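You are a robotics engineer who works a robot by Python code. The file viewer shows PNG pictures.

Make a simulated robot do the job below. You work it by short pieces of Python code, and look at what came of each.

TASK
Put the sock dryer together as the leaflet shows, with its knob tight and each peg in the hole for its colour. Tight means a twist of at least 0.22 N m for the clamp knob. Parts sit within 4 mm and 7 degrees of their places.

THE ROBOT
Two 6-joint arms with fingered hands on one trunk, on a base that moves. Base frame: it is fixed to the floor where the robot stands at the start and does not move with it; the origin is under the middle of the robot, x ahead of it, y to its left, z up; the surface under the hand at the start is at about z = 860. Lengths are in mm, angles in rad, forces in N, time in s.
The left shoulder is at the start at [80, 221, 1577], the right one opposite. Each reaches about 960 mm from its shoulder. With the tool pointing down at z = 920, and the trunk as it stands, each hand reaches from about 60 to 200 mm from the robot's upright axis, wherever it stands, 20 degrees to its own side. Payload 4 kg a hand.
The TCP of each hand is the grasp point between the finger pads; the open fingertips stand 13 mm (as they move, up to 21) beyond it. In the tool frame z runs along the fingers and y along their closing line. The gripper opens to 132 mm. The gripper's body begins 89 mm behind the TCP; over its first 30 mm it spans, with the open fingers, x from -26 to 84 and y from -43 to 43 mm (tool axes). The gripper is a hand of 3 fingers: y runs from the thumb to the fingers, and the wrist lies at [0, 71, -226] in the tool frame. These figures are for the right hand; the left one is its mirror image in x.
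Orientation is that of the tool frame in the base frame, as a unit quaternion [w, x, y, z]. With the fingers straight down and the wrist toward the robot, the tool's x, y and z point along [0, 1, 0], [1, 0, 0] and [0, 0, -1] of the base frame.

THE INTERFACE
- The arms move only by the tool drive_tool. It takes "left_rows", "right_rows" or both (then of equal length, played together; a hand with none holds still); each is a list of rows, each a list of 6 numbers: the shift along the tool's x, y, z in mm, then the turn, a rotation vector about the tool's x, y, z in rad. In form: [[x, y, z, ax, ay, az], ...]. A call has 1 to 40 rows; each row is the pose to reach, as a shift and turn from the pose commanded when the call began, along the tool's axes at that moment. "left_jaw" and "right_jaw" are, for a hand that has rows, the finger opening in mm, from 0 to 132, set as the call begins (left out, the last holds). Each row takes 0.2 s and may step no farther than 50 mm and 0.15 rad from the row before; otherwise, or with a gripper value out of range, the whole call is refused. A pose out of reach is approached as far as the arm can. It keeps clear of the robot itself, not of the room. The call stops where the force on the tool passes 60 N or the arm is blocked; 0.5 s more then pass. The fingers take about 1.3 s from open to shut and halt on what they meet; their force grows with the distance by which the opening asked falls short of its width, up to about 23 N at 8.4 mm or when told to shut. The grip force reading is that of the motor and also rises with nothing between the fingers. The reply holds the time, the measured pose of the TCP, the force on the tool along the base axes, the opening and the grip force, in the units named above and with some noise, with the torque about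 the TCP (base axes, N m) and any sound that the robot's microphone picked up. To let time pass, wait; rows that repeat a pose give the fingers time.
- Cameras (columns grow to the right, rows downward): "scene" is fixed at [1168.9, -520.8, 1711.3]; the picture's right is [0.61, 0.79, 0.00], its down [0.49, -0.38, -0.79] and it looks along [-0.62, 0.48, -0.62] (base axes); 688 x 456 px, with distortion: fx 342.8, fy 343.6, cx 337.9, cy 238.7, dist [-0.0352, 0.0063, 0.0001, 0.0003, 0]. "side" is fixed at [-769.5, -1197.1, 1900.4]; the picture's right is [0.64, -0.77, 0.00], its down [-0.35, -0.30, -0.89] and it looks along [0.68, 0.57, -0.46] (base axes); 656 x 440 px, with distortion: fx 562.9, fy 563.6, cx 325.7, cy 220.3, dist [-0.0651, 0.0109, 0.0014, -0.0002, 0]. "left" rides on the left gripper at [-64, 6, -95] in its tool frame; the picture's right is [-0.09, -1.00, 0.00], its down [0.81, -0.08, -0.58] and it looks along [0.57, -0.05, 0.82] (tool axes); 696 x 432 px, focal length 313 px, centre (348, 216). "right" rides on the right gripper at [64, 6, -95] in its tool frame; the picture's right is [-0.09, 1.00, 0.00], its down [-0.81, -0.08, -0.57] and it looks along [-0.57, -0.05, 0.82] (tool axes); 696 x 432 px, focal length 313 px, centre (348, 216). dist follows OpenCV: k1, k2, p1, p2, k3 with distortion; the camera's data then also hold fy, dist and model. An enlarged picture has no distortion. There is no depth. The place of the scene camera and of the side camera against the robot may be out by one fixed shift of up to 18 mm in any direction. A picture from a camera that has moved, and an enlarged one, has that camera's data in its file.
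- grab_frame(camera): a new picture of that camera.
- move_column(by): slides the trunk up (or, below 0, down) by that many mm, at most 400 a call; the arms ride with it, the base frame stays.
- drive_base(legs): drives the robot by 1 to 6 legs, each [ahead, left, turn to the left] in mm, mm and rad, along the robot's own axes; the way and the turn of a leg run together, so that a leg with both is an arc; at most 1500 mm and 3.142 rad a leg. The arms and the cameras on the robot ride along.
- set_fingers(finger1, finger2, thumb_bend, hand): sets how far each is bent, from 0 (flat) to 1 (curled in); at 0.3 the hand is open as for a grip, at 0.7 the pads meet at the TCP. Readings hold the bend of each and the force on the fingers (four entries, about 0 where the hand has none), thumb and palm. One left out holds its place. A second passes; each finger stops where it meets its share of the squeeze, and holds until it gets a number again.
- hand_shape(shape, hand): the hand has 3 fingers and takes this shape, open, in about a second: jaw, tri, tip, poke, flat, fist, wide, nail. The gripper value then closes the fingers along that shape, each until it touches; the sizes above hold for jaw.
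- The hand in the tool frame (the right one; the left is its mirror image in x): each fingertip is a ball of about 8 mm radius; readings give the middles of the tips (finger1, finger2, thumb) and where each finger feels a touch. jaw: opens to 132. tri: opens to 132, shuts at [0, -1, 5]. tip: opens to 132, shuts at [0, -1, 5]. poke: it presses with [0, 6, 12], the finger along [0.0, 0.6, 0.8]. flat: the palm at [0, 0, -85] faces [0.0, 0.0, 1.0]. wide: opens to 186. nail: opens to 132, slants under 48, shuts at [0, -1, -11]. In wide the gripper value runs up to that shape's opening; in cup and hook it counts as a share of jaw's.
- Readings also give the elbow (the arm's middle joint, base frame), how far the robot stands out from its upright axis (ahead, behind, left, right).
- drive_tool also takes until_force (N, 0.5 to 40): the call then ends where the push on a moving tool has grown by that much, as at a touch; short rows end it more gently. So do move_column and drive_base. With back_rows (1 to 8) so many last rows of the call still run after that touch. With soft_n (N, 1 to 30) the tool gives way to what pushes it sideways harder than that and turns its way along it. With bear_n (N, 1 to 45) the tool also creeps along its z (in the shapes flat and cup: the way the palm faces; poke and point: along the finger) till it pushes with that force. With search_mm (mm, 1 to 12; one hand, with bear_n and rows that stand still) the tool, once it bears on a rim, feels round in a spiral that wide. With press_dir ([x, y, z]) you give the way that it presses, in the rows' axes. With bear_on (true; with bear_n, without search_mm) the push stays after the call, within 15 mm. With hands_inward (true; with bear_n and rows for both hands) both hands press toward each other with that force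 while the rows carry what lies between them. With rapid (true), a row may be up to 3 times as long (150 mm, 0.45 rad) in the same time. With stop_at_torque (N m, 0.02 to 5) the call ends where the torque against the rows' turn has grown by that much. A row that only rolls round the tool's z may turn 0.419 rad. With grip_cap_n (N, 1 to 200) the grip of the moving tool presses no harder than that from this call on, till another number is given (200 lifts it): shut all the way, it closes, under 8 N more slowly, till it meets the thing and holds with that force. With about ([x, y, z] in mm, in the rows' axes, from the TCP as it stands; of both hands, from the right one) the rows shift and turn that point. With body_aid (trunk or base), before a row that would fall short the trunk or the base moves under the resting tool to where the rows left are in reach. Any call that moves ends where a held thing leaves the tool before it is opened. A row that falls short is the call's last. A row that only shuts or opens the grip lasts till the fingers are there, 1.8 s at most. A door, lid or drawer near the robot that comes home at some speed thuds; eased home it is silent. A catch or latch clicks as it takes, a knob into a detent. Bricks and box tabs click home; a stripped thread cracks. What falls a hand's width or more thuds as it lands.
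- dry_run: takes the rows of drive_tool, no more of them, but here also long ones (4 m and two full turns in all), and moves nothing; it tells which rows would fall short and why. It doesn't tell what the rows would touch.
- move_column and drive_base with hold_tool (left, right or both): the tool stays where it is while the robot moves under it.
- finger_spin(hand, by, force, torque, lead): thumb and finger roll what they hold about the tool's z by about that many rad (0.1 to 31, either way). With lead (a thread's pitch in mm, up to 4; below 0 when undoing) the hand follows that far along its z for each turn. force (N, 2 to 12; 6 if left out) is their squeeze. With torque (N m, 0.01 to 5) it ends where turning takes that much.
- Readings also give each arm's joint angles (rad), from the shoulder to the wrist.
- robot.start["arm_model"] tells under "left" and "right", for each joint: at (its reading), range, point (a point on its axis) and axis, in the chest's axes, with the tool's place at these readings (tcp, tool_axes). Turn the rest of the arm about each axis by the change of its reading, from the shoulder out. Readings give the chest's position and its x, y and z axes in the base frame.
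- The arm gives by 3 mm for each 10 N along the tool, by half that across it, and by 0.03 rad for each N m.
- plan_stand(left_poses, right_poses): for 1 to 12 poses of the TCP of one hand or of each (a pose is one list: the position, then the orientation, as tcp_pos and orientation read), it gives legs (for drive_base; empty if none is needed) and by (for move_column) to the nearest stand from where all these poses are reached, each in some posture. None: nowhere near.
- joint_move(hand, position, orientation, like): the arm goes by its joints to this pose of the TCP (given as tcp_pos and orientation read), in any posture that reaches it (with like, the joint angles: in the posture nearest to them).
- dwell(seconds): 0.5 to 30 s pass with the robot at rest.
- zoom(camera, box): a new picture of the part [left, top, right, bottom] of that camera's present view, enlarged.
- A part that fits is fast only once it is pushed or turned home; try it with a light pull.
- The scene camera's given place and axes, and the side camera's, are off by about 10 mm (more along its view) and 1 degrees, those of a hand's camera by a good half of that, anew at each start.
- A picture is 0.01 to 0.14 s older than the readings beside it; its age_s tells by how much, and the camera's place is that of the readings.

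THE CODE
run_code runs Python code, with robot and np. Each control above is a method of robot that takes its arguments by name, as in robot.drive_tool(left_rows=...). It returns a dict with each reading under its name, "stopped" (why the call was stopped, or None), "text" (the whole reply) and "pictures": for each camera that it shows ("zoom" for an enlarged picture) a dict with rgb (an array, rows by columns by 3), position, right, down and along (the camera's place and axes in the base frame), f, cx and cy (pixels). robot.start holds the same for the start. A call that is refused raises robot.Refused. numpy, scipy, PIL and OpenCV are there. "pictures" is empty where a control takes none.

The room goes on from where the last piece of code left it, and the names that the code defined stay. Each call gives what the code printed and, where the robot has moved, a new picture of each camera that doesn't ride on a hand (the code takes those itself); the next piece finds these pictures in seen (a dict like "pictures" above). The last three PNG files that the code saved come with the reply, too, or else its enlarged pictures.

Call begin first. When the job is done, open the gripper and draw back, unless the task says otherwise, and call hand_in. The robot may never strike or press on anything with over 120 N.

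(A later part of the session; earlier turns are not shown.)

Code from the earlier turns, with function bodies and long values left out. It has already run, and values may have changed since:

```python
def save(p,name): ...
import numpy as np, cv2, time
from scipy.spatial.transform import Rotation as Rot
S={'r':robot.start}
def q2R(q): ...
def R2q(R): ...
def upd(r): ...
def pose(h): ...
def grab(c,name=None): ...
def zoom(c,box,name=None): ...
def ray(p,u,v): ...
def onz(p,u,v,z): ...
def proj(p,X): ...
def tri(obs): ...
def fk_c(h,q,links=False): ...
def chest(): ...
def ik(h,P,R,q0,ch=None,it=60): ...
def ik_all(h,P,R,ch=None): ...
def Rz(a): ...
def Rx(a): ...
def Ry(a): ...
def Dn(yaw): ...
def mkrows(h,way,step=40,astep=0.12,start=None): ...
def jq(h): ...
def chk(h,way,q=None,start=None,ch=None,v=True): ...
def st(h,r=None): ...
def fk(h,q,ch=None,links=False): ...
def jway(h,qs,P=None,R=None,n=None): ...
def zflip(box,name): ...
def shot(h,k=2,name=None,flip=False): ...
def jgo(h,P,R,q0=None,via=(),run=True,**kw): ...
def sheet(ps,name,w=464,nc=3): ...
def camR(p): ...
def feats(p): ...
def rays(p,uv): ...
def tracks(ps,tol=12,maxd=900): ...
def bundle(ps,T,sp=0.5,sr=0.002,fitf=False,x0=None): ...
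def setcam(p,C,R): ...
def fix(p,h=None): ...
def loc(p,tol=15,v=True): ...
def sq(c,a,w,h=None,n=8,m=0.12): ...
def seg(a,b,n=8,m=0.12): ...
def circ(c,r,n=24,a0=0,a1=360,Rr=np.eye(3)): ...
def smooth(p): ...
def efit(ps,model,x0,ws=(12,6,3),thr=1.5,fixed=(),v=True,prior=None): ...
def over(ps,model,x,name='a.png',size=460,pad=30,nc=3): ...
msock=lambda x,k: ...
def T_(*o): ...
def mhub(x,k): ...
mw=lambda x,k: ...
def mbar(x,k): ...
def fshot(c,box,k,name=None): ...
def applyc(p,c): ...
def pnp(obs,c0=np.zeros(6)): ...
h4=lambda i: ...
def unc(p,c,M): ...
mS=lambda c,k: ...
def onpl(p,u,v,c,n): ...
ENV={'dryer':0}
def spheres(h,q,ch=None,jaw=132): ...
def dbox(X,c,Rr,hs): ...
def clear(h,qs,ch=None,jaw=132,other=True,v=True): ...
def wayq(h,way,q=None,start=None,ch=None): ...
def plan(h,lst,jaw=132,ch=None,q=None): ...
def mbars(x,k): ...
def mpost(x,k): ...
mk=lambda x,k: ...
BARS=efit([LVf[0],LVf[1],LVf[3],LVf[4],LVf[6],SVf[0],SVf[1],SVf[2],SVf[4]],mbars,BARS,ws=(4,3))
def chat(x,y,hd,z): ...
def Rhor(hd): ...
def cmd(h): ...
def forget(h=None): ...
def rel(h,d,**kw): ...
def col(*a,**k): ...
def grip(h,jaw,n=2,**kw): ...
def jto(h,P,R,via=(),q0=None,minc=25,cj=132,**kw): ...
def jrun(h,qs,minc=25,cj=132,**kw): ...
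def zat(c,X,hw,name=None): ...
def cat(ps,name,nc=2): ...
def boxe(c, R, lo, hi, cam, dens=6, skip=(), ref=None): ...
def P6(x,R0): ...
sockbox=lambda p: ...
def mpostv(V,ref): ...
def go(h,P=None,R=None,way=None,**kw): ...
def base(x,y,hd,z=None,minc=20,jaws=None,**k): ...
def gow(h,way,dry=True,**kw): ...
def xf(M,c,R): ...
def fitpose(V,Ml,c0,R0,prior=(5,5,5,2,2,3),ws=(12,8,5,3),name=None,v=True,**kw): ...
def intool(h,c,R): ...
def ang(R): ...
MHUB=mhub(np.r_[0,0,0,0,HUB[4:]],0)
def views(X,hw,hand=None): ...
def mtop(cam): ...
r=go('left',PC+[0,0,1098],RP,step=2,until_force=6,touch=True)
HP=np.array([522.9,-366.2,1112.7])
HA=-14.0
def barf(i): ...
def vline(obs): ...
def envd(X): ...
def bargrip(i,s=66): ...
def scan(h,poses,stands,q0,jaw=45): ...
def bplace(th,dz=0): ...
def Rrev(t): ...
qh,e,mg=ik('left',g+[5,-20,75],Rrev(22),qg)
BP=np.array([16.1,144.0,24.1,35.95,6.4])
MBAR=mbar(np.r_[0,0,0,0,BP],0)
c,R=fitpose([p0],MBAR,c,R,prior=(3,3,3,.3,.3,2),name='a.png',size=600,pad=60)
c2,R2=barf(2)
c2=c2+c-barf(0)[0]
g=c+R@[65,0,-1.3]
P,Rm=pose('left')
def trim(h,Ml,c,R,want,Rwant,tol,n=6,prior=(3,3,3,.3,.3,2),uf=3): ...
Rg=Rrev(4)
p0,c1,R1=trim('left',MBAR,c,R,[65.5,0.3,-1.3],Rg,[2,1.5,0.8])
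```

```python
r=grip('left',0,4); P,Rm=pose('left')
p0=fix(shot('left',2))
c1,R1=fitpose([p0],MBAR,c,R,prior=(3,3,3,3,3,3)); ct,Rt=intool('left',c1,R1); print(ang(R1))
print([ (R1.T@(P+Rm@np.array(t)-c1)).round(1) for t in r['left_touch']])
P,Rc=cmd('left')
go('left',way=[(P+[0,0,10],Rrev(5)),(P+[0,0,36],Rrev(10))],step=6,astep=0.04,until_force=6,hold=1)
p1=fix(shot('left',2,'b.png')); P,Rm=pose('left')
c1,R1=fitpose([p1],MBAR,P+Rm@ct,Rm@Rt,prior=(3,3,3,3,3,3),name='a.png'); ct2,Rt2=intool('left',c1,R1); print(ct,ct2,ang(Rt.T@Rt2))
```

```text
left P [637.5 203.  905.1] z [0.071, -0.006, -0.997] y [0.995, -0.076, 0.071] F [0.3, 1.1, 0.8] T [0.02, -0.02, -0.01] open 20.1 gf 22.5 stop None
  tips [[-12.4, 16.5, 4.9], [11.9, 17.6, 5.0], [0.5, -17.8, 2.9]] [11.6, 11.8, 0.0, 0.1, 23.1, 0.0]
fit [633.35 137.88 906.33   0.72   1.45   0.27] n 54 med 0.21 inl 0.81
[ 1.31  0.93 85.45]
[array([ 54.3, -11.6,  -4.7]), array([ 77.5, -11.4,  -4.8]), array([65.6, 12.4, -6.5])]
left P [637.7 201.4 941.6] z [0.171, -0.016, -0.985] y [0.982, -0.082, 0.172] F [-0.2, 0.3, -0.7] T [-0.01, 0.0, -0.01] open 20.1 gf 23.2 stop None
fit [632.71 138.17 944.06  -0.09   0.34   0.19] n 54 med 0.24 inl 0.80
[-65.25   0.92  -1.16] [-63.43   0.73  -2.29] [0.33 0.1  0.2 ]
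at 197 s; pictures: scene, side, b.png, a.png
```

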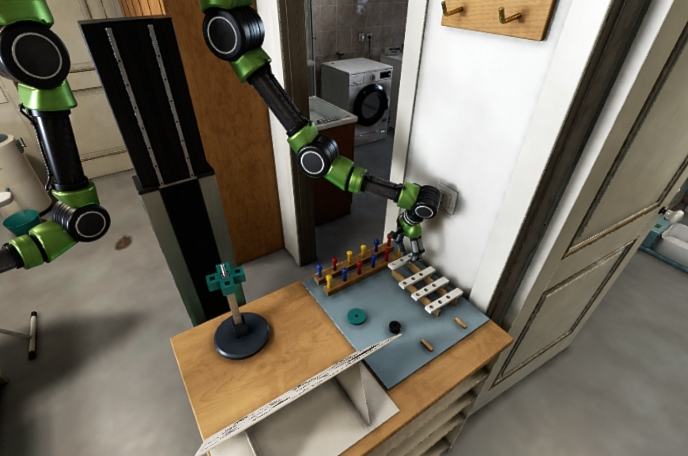

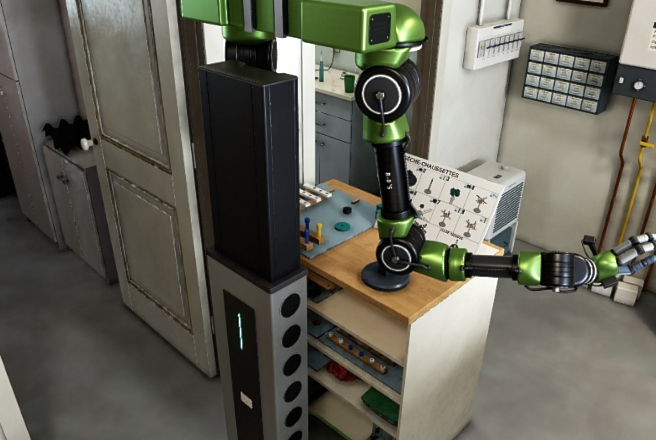

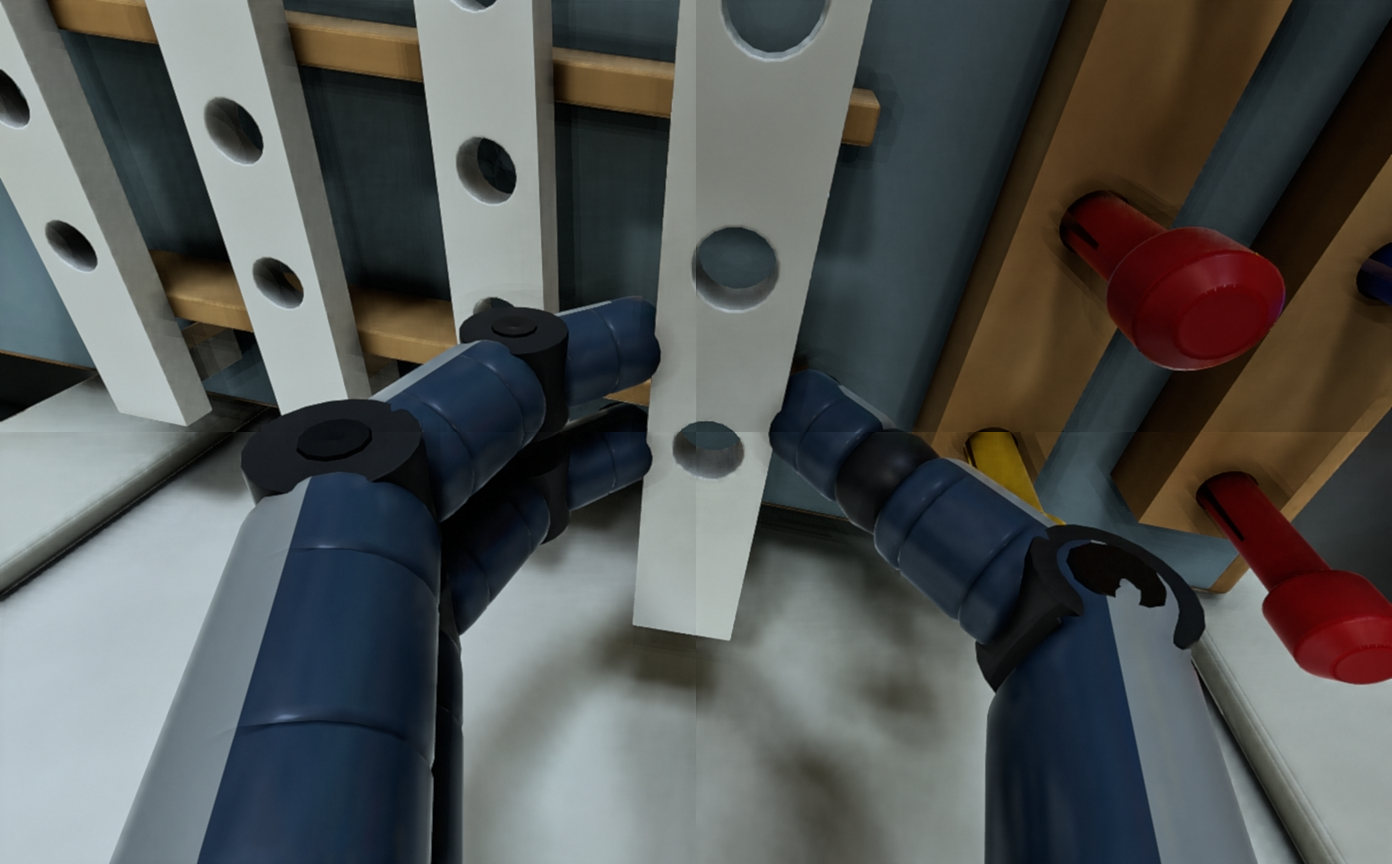

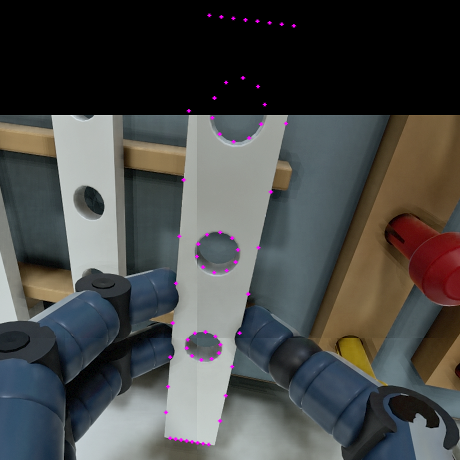

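```python
go('left',g+[5,-30,80],Rrev(22))
jto('left',[640,-30,1120],Ry(-15)@Dn(-110),cj=24)
jto('left',[600,-100,1220],Dn(-165),cj=24)
jrun('right',[np.array([1.15,0.05,0,1.15,1.0,-0.8,-0.6])],cj=60)
base(60,-100,0)
print(jq('left'))
```

```text
left P [640.2 175.4 983.3] z [0.37, -0.03, -0.929] y [0.925, -0.076, 0.371] F [-0.2, 0.1, -0.1] T [-0.01, 0.01, -0.04] open 20.2 gf 23.0 stop None
  clear {'pegs': (60, 'finger')}
left P [ 639.7  -32.  1121.3] z [0.26, 0.0, -0.966] y [-0.332, -0.939, -0.09] F [0.0, -0.6, -0.4] T [0.0, -0.01, -0.03] open 20.2 gf 23.0 stop None
  clear {}
left P [ 600.4  -98.6 1218.6] z [0.002, -0.001, -1.0] y [-0.967, -0.257, -0.001] F [0.1, -0.1, 0.0] T [0.0, 0.0, 0.01] open 20.3 gf 23.0 stop None
  clear {}
right P [  485.2 -1031.3   960. ] z [0.644, -0.752, -0.138] y [-0.385, -0.475, 0.792] F [-0.3, 0.4, -0.4] T [-0.01, 0.0, 0.03] open 59.7 gf 0.1 stop None
base [65.2, -102.1, -0.007] [68.7, -107.4, 1583.7] None
[ 0.05  0.05  0.    2.37 -0.17 -1.74 -2.96]
at 210 s; pictures: scene, side
```

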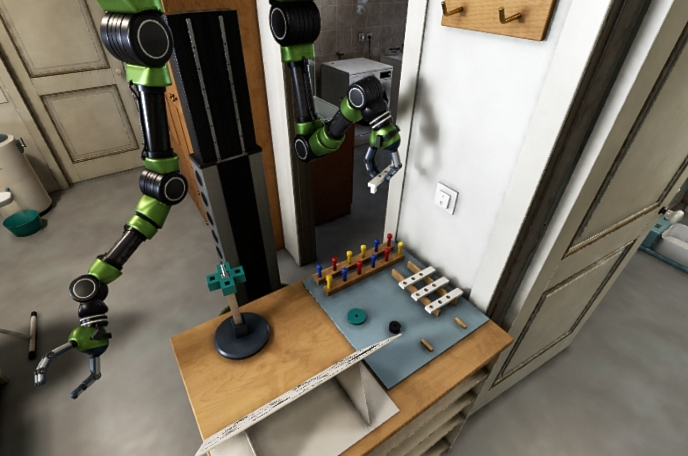

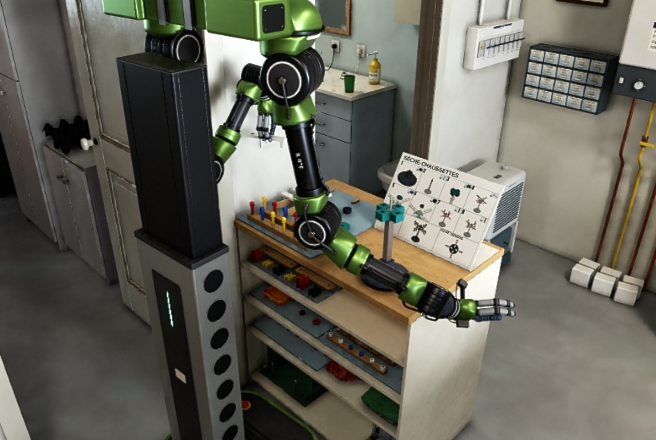

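```python
ct,Rt=ct2,Rt2
TS=113.
def barpose(th,dz,d=(0,0)):
    Rb=Rz(th+180); cb=HP+Rz(th)@[31.1+TS,0,10+dz]+[d[0],d[1],0]; return cb,Rb
def tcpfor(cb,Rb): R=Rb@Rt.T; return cb-R@ct,R
th=HA+90
P,R=tcpfor(*barpose(th,40))
jto('left',P+[20,60,50],R,cj=24)
go('left',P,R,hold=1)
V=views(HP+Rz(th)@[55,0,20],62,'left'); V[2]=loc(V[2]); cat(V,'a.png')
```

```text
clear {}
left P [ 560.6 -229.2 1211.5] z [-0.101, 0.022, -0.995] y [-0.965, 0.241, 0.104] F [0.2, -0.1, -0.1] T [0.02, -0.01, 0.0] open 19.8 gf 23.0 stop None
left P [ 543.9 -285.5 1161. ] z [-0.101, 0.022, -0.995] y [-0.965, 0.241, 0.104] F [-0.7, 0.2, 0.5] T [0.01, -0.04, 0.01] open 20.1 gf 23.2 stop None
loc n 292 d [ 0.04  0.13  0.31  0.22 -0.02 -0.02] med 0.22
at 214 s; pictures: scene, side, a.png
```

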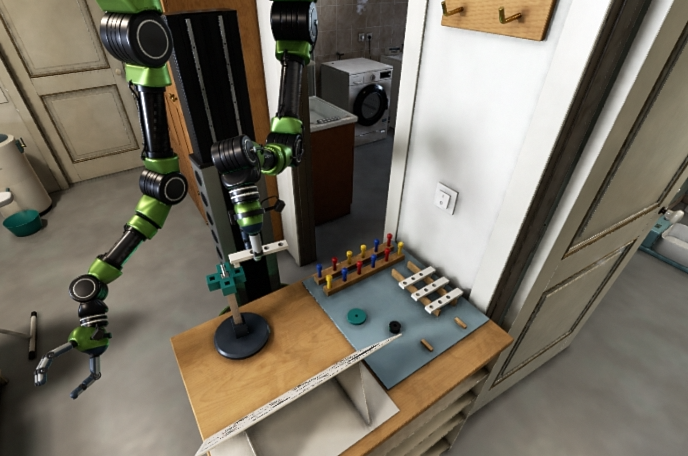

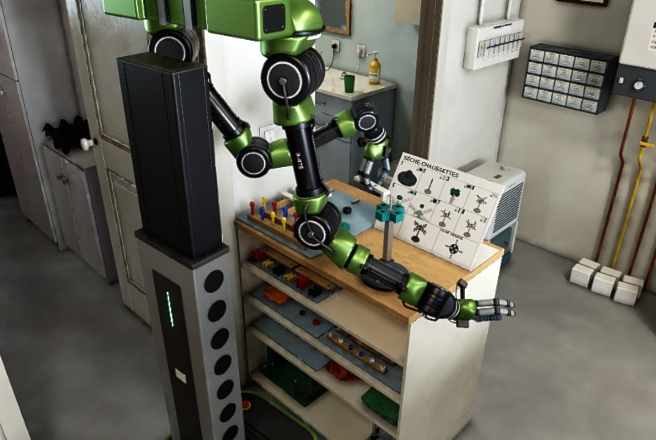

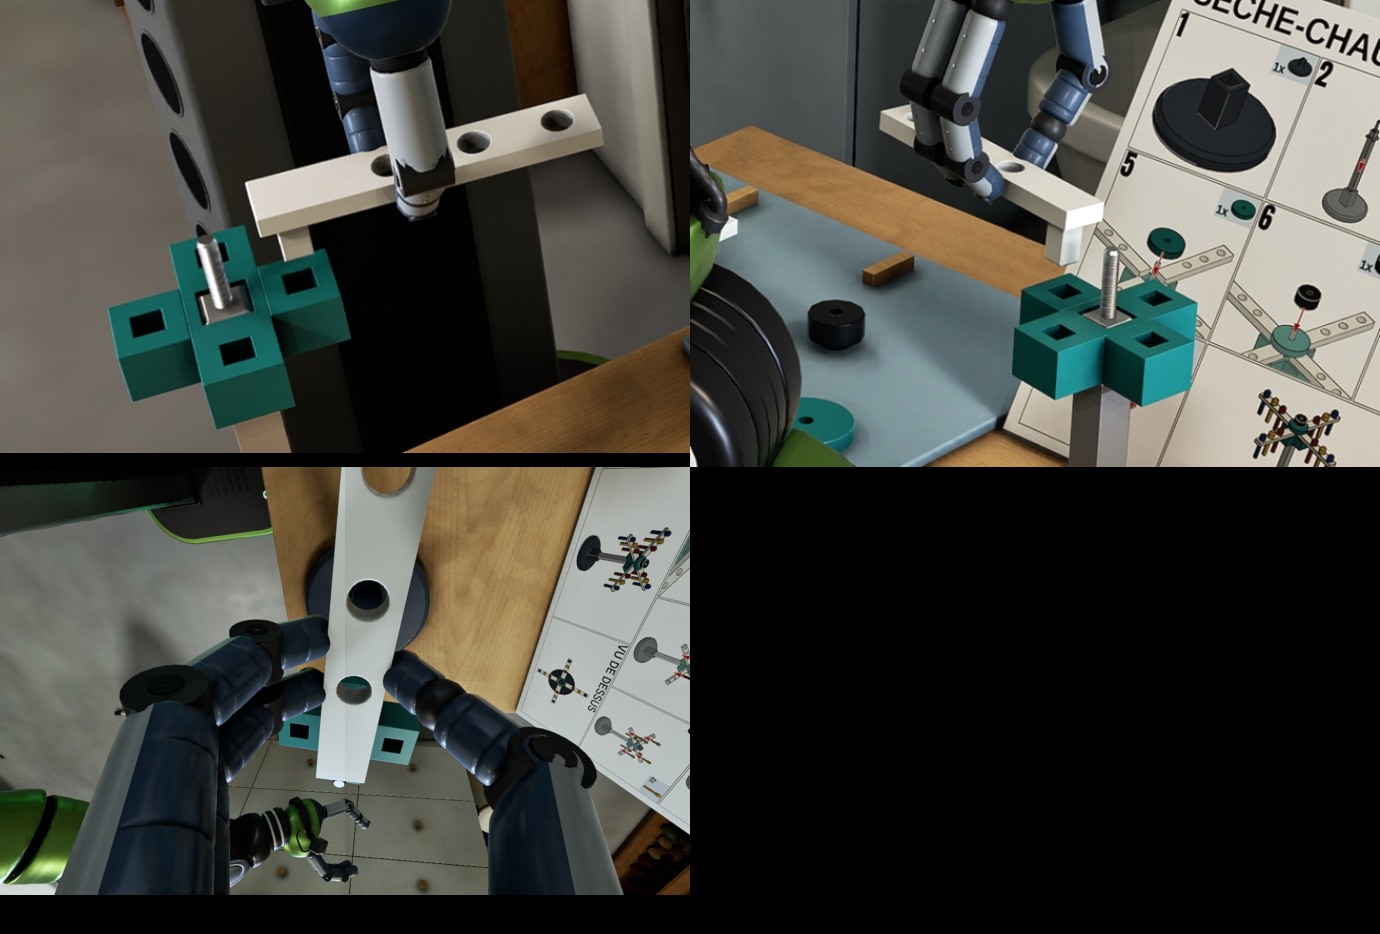

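```python
I3=np.eye(3); Z3=np.zeros(3)
def mbar3(o,ts,tw,tl,ten=True,o_t=None):
    M=[boxe(Z3,I3,[-16.1,-12,-10],[127.9,12,0],o,4)]+[circ([36*i,0,0],6.4,12) for i in range(3)]
    if ten:
        t=boxe(Z3,I3,[113-5.7,-5.7,-32],[113+5.7,5.7,-18],o,2,skip=[(2,1)])
        t[:,0]=ts+(t[:,0]-113)*tw/11.4; t[:,1]*=tw/11.4; t[:,2]+=22-tl; M.append(t)
    return np.vstack(M)
Pm,Rm=pose('left'); c0,R0=Pm+Rm@ct,Rm@Rt
os_=[R0.T@(p['position']-c0) for p in V]
f=lambda x,k: xf(mbar3(os_[k],*x[6:9],ten=k<2),*P6(x,R0))
x=efit(V,f,[*c0,0,0,0,113,11.4,22],ws=(10,6,4,3),prior=[3,3,3,2,2,2,3,1,3])
cb,Rb=P6(x,R0); print(c0,cb,ang(Rb@Rz(th+180).T))
over(V[:2],lambda x,k: (lambda M:M[np.linalg.norm(M[:,:2]-HP[:2],axis=1)<60])(f(x,k)),x,'a.png',size=690)
cH,RHh=fitpose(V[:2],MHUB,HP,Rz(HA),prior=(3,3,3,.2,.2,1),ws=(4,3)); print(cH)
print('tenon tip rel socket',Rz(th).T@(cb+Rb@[x[6],0,-10-x[8]]-(cH+Rz(th)@[31.1,0,0])))
```

```text
fit [ 559.3  -223.41 1162.72    1.14    2.82   -0.5   114.81   12.57   21.91] n 369 med 0.73 inl 0.66
[ 558.75 -223.82 1163.18] [ 559.3  -223.41 1162.72] [ 0.93  2.98 -0.44]
fit [ 522.17 -366.49 1112.99   -0.15   -0.18   -0.02] n 253 med 0.30 inl 0.94
[ 522.17 -366.49 1112.99]
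tenon tip rel socket [ 2.02  1.2  17.53]
at 214 s; pictures: a.png
```

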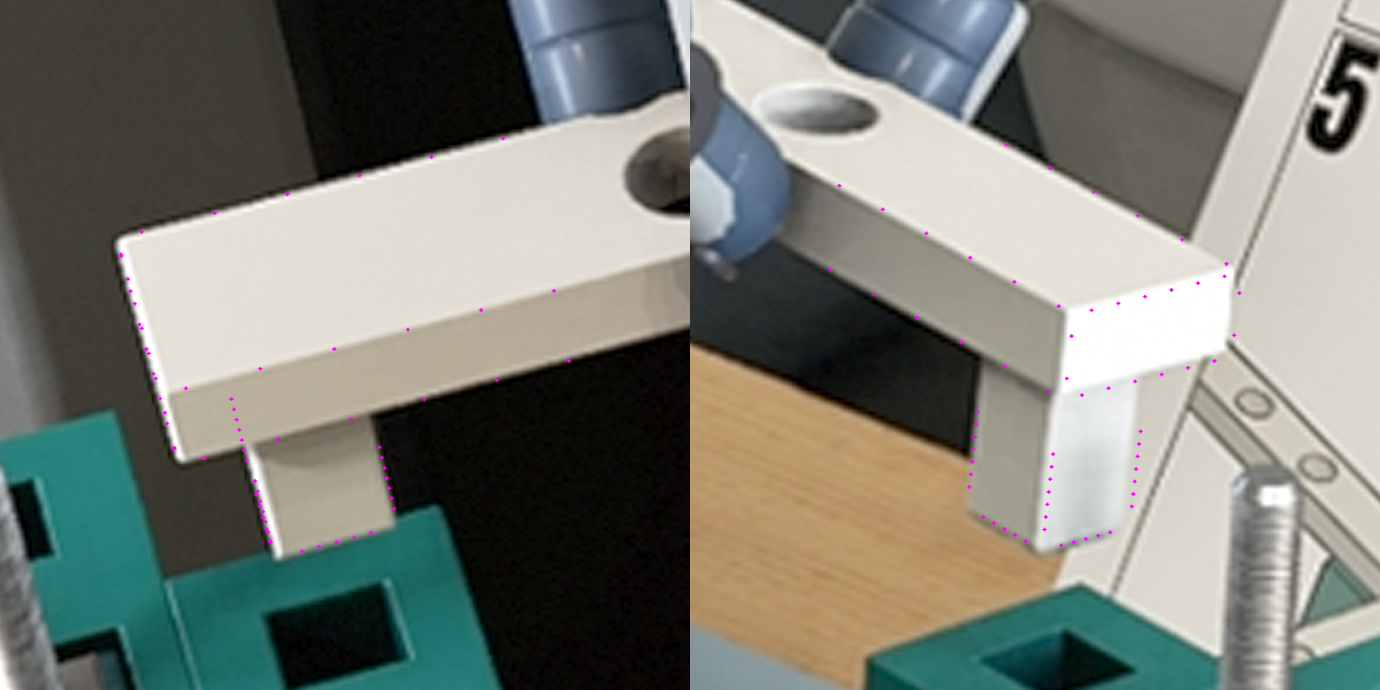

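```python
x=efit(V[:2],f,x,ws=(5,3,2),prior=[3,3,3,2,2,2,3,1,3])
cb,Rb=P6(x,R0); print(cb,ang(Rb@Rz(th+180).T))
print('tenon tip rel socket',Rz(th).T@(cb+Rb@[x[6],0,-10-x[8]]-(cH+Rz(th)@[31.1,0,0])))
Rt_pick=Rrev(4.07).T@Rz(85.4); print('by pick',ang(Rm@Rt_pick@Rz(th+180).T))
over(V[:2],lambda x,k: (lambda M:M[np.linalg.norm(M[:,:2]-HP[:2],axis=1)<60])(f(x,k)),x,'a.png',size=690)
```

```text
fit [ 558.42 -223.29 1162.36    1.01    3.13   -0.14  114.64   12.44   22.33] n 297 med 0.39 inl 0.87
[ 558.42 -223.29 1162.36] [ 0.79  3.29 -0.08]
tenon tip rel socket [ 1.97  1.53 17.15]
by pick [0.3  1.85 0.02]
at 214 s; pictures: a.png
```

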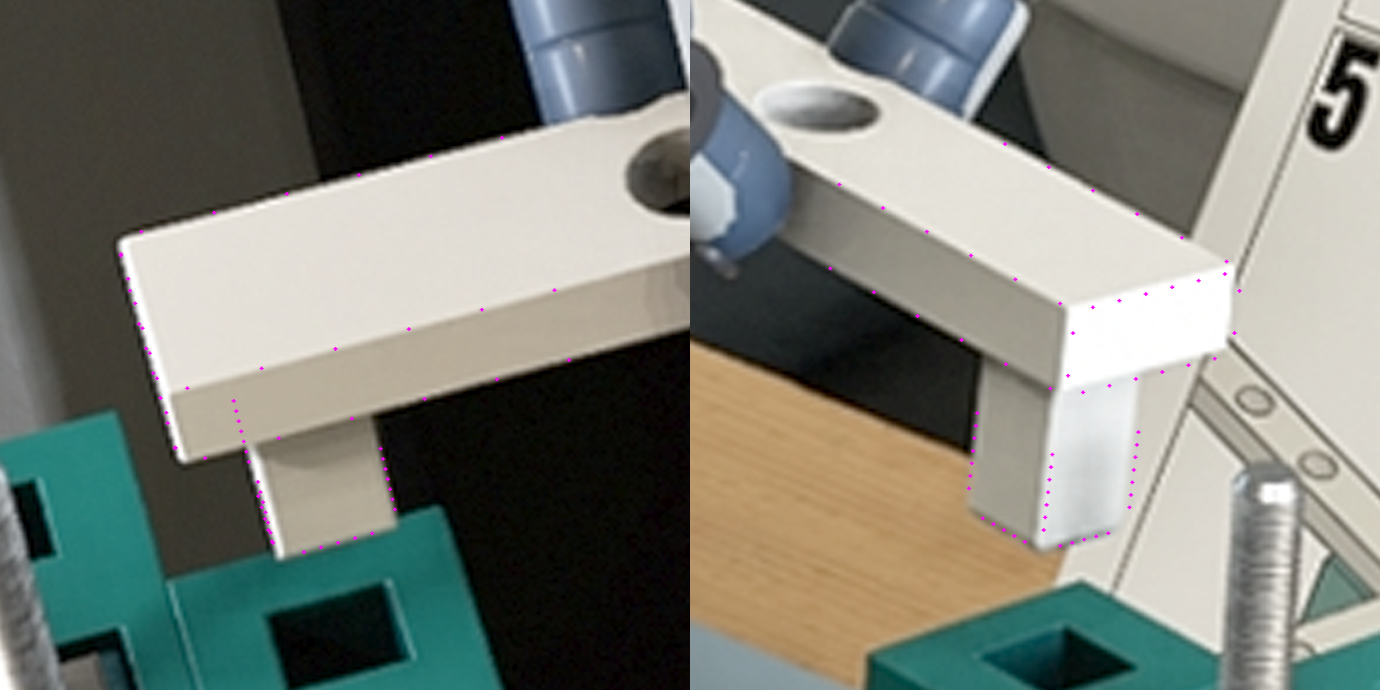

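```python
TS=114.6
Rb=Rot.from_rotvec(np.radians([0.6,2.7,-0.1])).as_matrix()@Rz(th+180)
tip=cb+P6(x,R0)[1]@[x[6],0,-32]; cb=tip-Rb@[TS,0,-32]
ct,Rt=intool('left',cb,Rb)
def measbar(th,name=None,v=True):
    V=views(HP+Rz(th)@[50,0,15],62)
    Pm,Rm=pose('left'); c0,R0=Pm+Rm@ct,Rm@Rt
    Ml=[mbar3(R0.T@(p['position']-c0),TS,12.4,22) for p in V]
    if c0[2]-32<HP[2]: Ml=[M[(c0+M[:,:3]@R0.T)[:,2]>HP[2]+1] for M in Ml]
    cb,Rb=fitpose(V,Ml,c0,R0,prior=(3,3,3,1,1,1),ws=(6,4,3),v=False)
    cH,RH_=fitpose(V,MHUB,HP,Rz(HA),prior=(2,2,.5,.1,.1,.5),ws=(4,3),v=False)
    e=cb+Rb@[TS,0,-32]-(cH+Rz(th)@[31.1,0,0]); a=ang(Rb@Rz(th+180).T)
    if v: print('  tip-socket',e,'ang',a,'hub',cH,'read-seen',c0+R0@[TS,0,-32]-cb-Rb@[TS,0,-32])
    if name: over(V,lambda x,k: (lambda M:M[np.linalg.norm(M[:,:2]-HP[:2],axis=1)<62])(np.vstack([xf(Ml[k],cb,Rb),xf(MHUB,cH,RH_)])),None,name,size=690)
    return e,a
P,R=tcpfor(*barpose(th,26,(-0.6,-0.3)))
go('left',P,R,step=5,astep=0.03,until_force=2)
for it in range(8):
    e,a=measbar(th,'a.png')
    if np.abs(e[:2]).max()<0.45 and e[2]>0.8: break
    rel('left',-0.6*(e-[0,0,4]),until_force=2,v=False)
```

```text
left P [ 544.1 -286.8 1148.5] z [-0.058, 0.013, -0.998] y [-0.968, 0.243, 0.06] F [-1.0, 0.4, -0.9] T [-0.02, -0.04, -0.02] open 20.1 gf 23.0 stop None
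  tip-socket [-0.09  0.78  4.26] ang [ 0.39  0.55 -0.25] hub [ 522.17 -366.47 1112.99] read-seen [ 0.56 -0.11  0.56]
  tip-socket [0.2  1.48 4.33] ang [ 0.31  0.52 -0.18] hub [ 522.17 -366.48 1112.98] read-seen [ 0.26 -0.3   0.5 ]
  tip-socket [-0.51 -0.16  3.45] ang [ 0.36  0.44 -0.24] hub [ 522.19 -366.45 1112.99] read-seen [-0.95  0.11 -0.13]
  tip-socket [ 0.58 -0.48  3.94] ang [ 0.35  0.52 -0.21] hub [ 522.21 -366.43 1112.97] read-seen [-1.07  0.12 -0.1 ]
  tip-socket [ 1.05 -0.36  3.88] ang [ 0.3   0.58 -0.14] hub [ 522.21 -366.45 1112.97] read-seen [-1.32  0.11 -0.04]
  tip-socket [0.04 0.09 3.94] ang [ 0.38  0.52 -0.25] hub [ 522.14 -366.47 1112.98] read-seen [-1.45  0.28 -0.01]
at 219 s; pictures: scene, side, a.png
```

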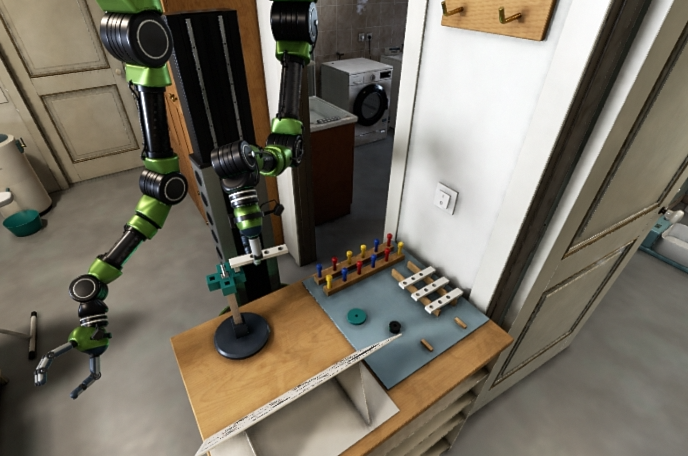

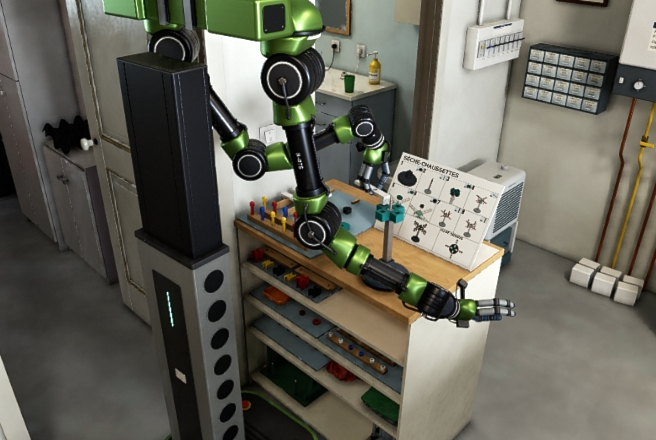

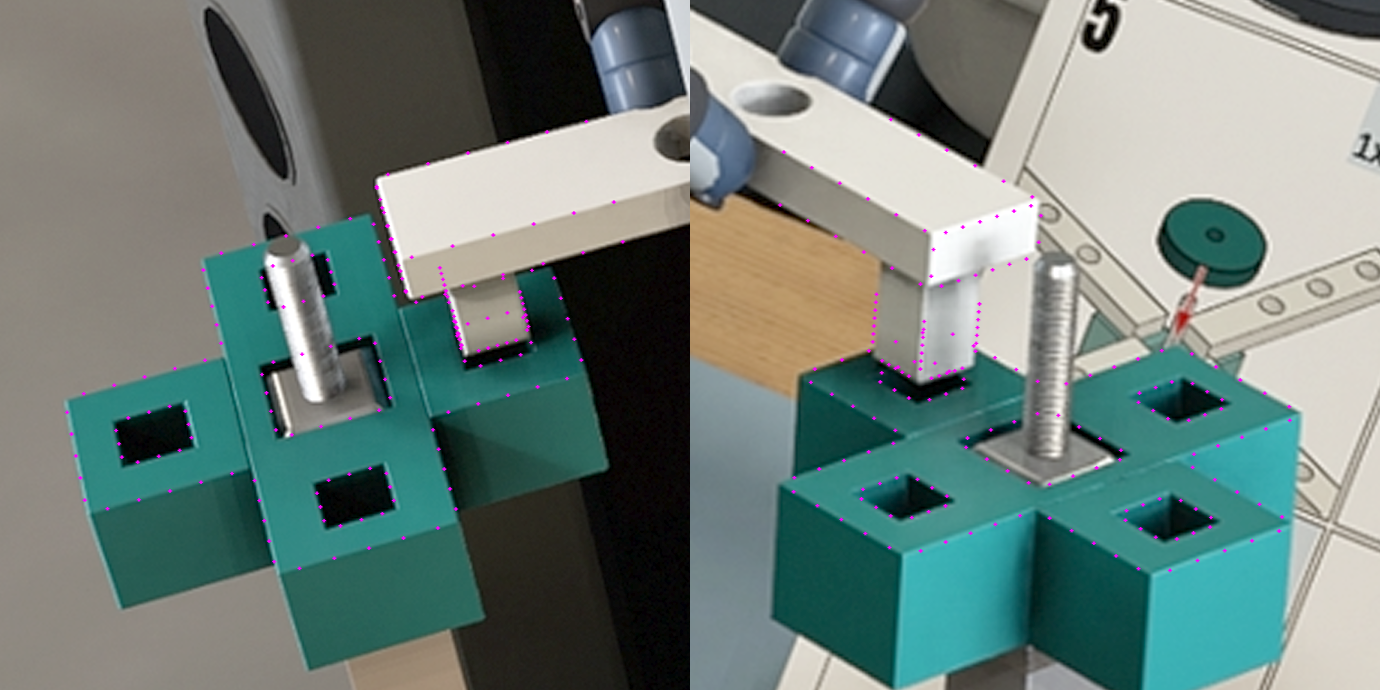

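```python
def colby(d,**kw):
    z0=S['r']['chest position'][2]; P0={h:pose(h)[0] for h in ('left','right')}
    r=upd(robot.move_column(by=float(d),**kw)); forget(); print('colby',d,'dTCP',pose('left')[0]-P0['left'],'F',r['left_wrist_force'],r['left_ft_torque'],r['stopped']); return r
colby(-11,until_force=2)
e,a=measbar(th,'a.png')
```

```text
colby -11 dTCP [ -0.1  -0.1 -10.8] F [-0.2, -0.1, 0.5] [0.03, 0.0, -0.02] None
  tip-socket [-0.05  0.03 -7.97] ang [ 0.36  0.45 -0.23] hub [ 522.25 -366.46 1112.93] read-seen [-1.48  0.23  1.13]
at 220 s; pictures: scene, side, a.png
```

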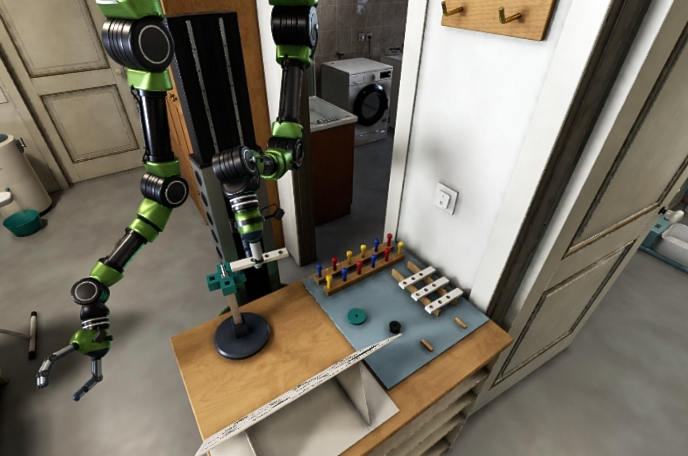

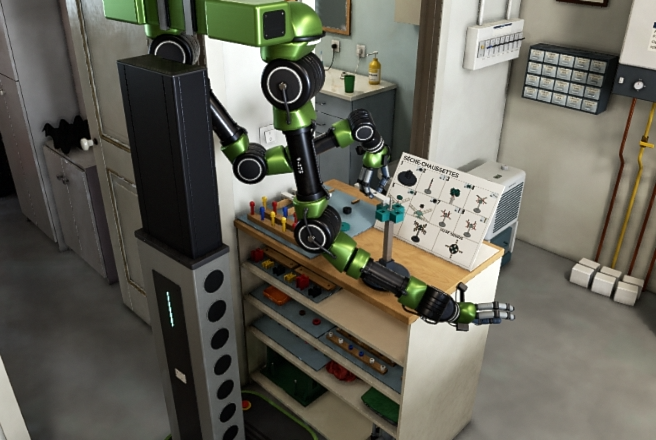

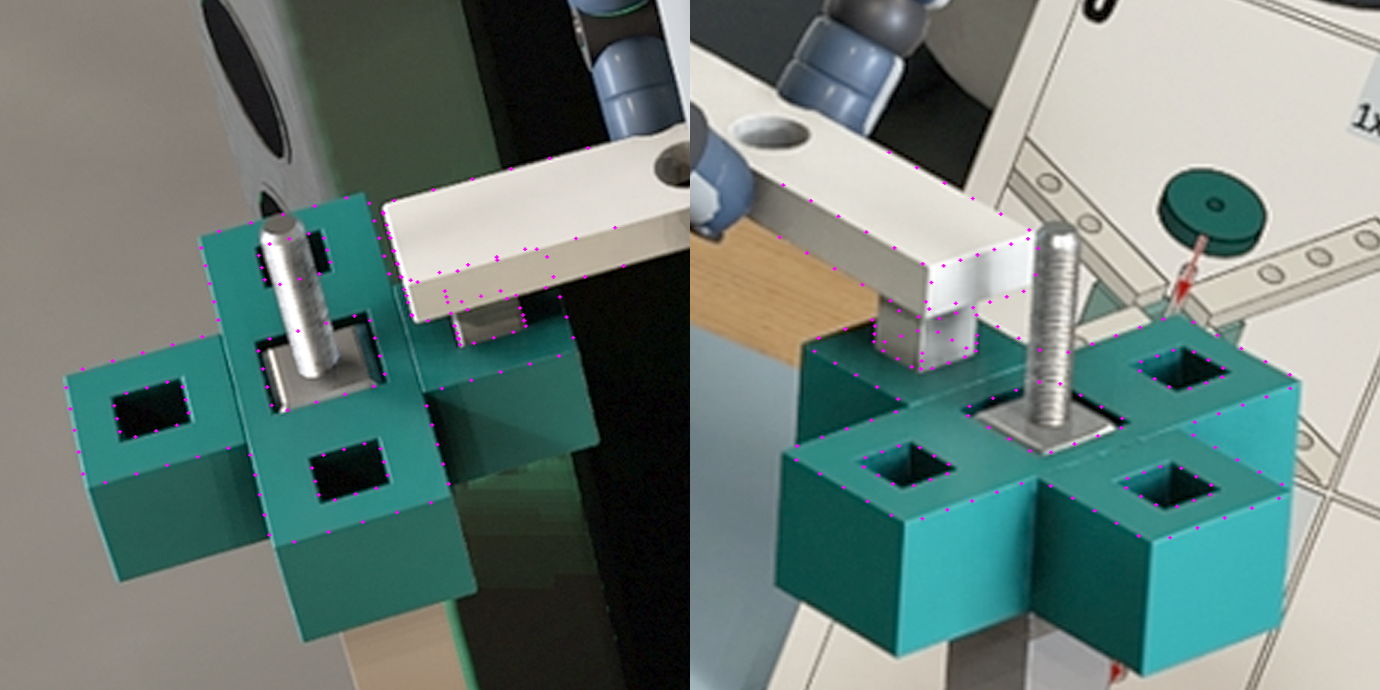

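```python
colby(-16,until_force=2.5)
e,a=measbar(th)
if e[2]<-21:
    grip('left',44,3)
    colby(25)
    rel('left',[0,0,45],hold=1)
    V=views(HP+Rz(th)@[50,0,15],62); cb,Rb=barpose(th,0)
    Ml=[mbar3(Rb.T@(p['position']-cb),TS,12,22,ten=False) for p in V]
    c_,R_=fitpose(V,Ml,cb,Rb,prior=(3,3,3,2,2,2),ws=(8,5,3),name='a.png',size=690); print(c_-cb,c_+R_@[TS,0,0]-cb-Rb@[TS,0,0])
```

```text
colby -16 dTCP [  0.6  -0.2 -16.9] F [0.0, 0.2, 0.2] [-0.01, 0.02, -0.01] None
  tip-socket [ -0.07  -0.41 -22.04] ang [-1.16  0.17 -0.01] hub [ 522.25 -366.57 1113.08] read-seen [-0.91  0.54 -1.77]
left P [ 542.7 -287.5 1119.5] z [-0.058, 0.013, -0.998] y [-0.968, 0.243, 0.06] F [0.8, -0.1, 0.6] T [0.02, -0.04, -0.02] open 43.0 gf 0.2 stop None
  tips [[-12.4, 29.5, 5.5], [12.4, 30.3, 4.7], [0.3, -31.3, 3.7]] [0.1, 0.1, 0.1, 0.0, 0.0, 0.0]
colby 25 dTCP [ 1.3 -1.7 25.8] F [0.1, -0.5, -0.1] [0.01, 0.0, -0.01] None
left P [ 541.1 -287.  1188.3] z [-0.055, 0.013, -0.998] y [-0.968, 0.243, 0.057] F [-0.2, 1.3, 0.0] T [0.01, 0.02, 0.01] open 43.0 gf 0.0 stop None
fit [ 557.01 -220.98 1115.38   -3.65    0.7     0.68] n 246 med 0.31 inl 0.94
[-1.14  3.85 -7.32] [0.22 3.77 0.1 ]
at 226 s; pictures: scene, side, a.png
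```

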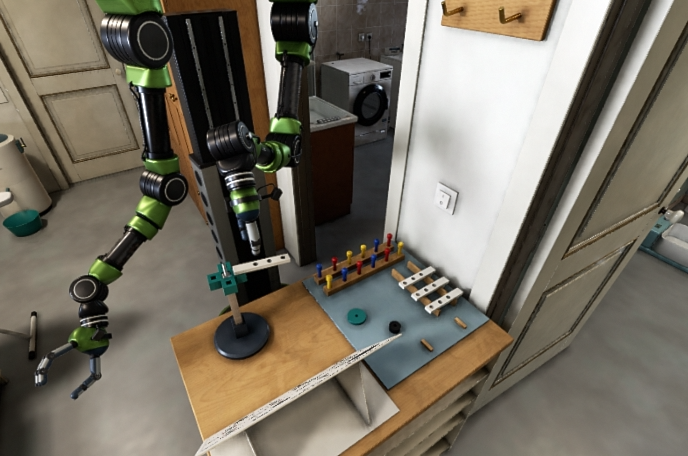

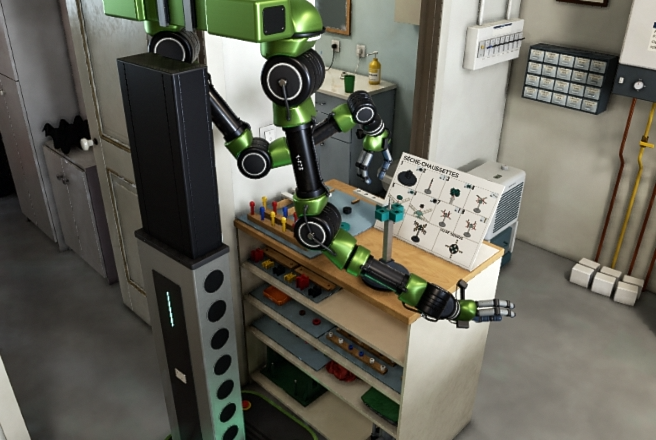

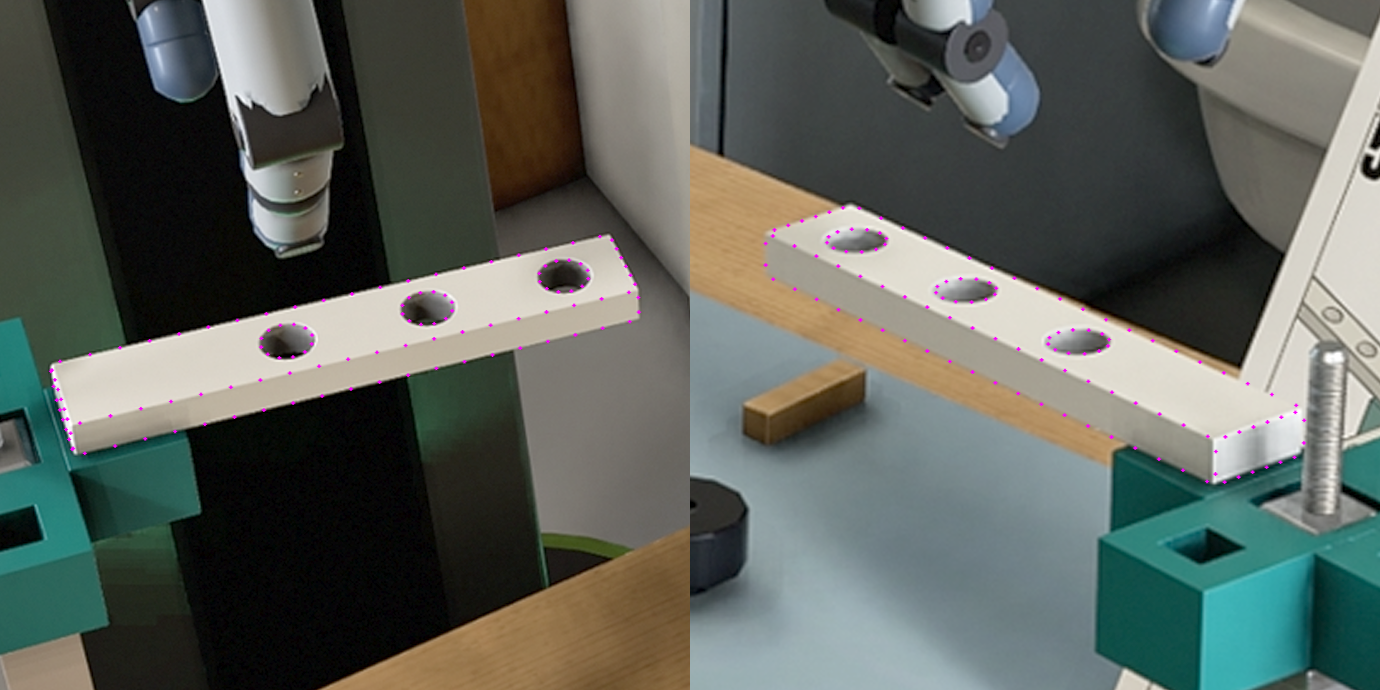

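```python
ENV['dryer']=2
def toolR(t,rev): return Rrev(t) if rev else Dn(175.4)
def hoverbar(i,Rh,Rm_,q0,via=()):
    g=bargrip(i,65)+[0,0,-0.8]
    jto('left',g+[0,-25,78],Rh,q0=q0,via=via,cj=38,jaw=38,minc=18)
    go('left',g+[0,0,28],Rm_,step=15,hold=1,until_force=4)
    p0=fix(shot('left',2))
    c,R=barf(i); c,R=fitpose([p0],MBAR,c,R,prior=(3,3,3,.1,.1,2)); print(c,jq('left'))
    return c,R
rel('left',[10,40,40])
jto('left',[620,60,1160],Ry(-10)@Dn(-140),cj=44)
base(135,-250,-4)
c,R=hoverbar(1,Rrev(22),Rrev(11),[0.55,0.35,0,1.2,-0.2,-1.85,-0.6])
Rg=Rrev(6.5); g=c+R@[65,0,-1.3]; print(ik('left',g,Rg,jq('left')))
go('left',g,Rg,step=4,until_force=3,hold=1)
p0,c1,R1=trim('left',MBAR,c,R,[65.5,0.5,-1.3],Rg,[2,1.5,0.8],prior=(3,3,3,.1,.1,2)); save(p0,'b.png')
```

```text
left P [ 550.2 -249.8 1231.5] z [-0.057, 0.011, -0.998] y [-0.968, 0.243, 0.058] F [0.1, 0.8, -0.1] T [0.0, -0.03, -0.01] open 43.0 gf 0.2 stop None
  clear {'dryer': (50, 'finger')}
left P [ 619.2   63.5 1164. ] z [0.177, 0.003, -0.984] y [-0.752, -0.644, -0.138] F [0.8, -0.5, 0.0] T [0.0, -0.04, 0.02] open 43.0 gf 0.0 stop None
base [136.1, -247.8, -0.067] [136.3, -250.4, 1580.7] None
  clear {'wall': (67, 'wrist'), 'switch': (55, 'wrist')}
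left P [720.8 134.2 999.9] z [0.41, -0.108, -0.906] y [0.845, -0.329, 0.422] F [0.6, 0.5, 0.2] T [-0.02, -0.01, 0.01] open 37.8 gf 0.0 stop None
left P [696.1 176.1 981.6] z [0.374, -0.031, -0.927] y [0.924, -0.073, 0.375] F [0.5, 0.1, 0.2] T [0.0, 0.02, -0.01] open 37.8 gf 0.0 stop None
left P [695.  198.1 933.8] z [0.191, -0.016, -0.981] y [0.978, -0.078, 0.192] F [0.2, 0.3, -0.2] T [-0.01, -0.03, 0.01] open 37.8 gf 0.1 stop None
fit [691.08 133.86 906.55   0.02  -0.     0.01] n 54 med 0.22 inl 0.78
[691.08 133.86 906.55] [ 0.51  0.5   0.    0.89 -0.25 -1.82 -0.53]
(array([ 0.49,  0.69,  0.  ,  0.46, -0.27, -1.67, -0.46]), np.float64(1.731598960414441e-06), np.float64(0.3342900445741037))
left P [696.4 196.4 903.9] z [0.111, -0.009, -0.994] y [0.991, -0.08, 0.112] F [-1.0, 0.0, -0.5] T [-0.04, -0.01, 0.03] open 37.8 gf 0.1 stop None
  tcp in part [62.56  0.6  -2.13] dang 0.1
  tcp in part [65.47  0.34 -0.4 ] dang 0.1
  tcp in part [64.62 -0.37 -1.64] dang 0.1
at 244 s; pictures: scene, side, b.png
```

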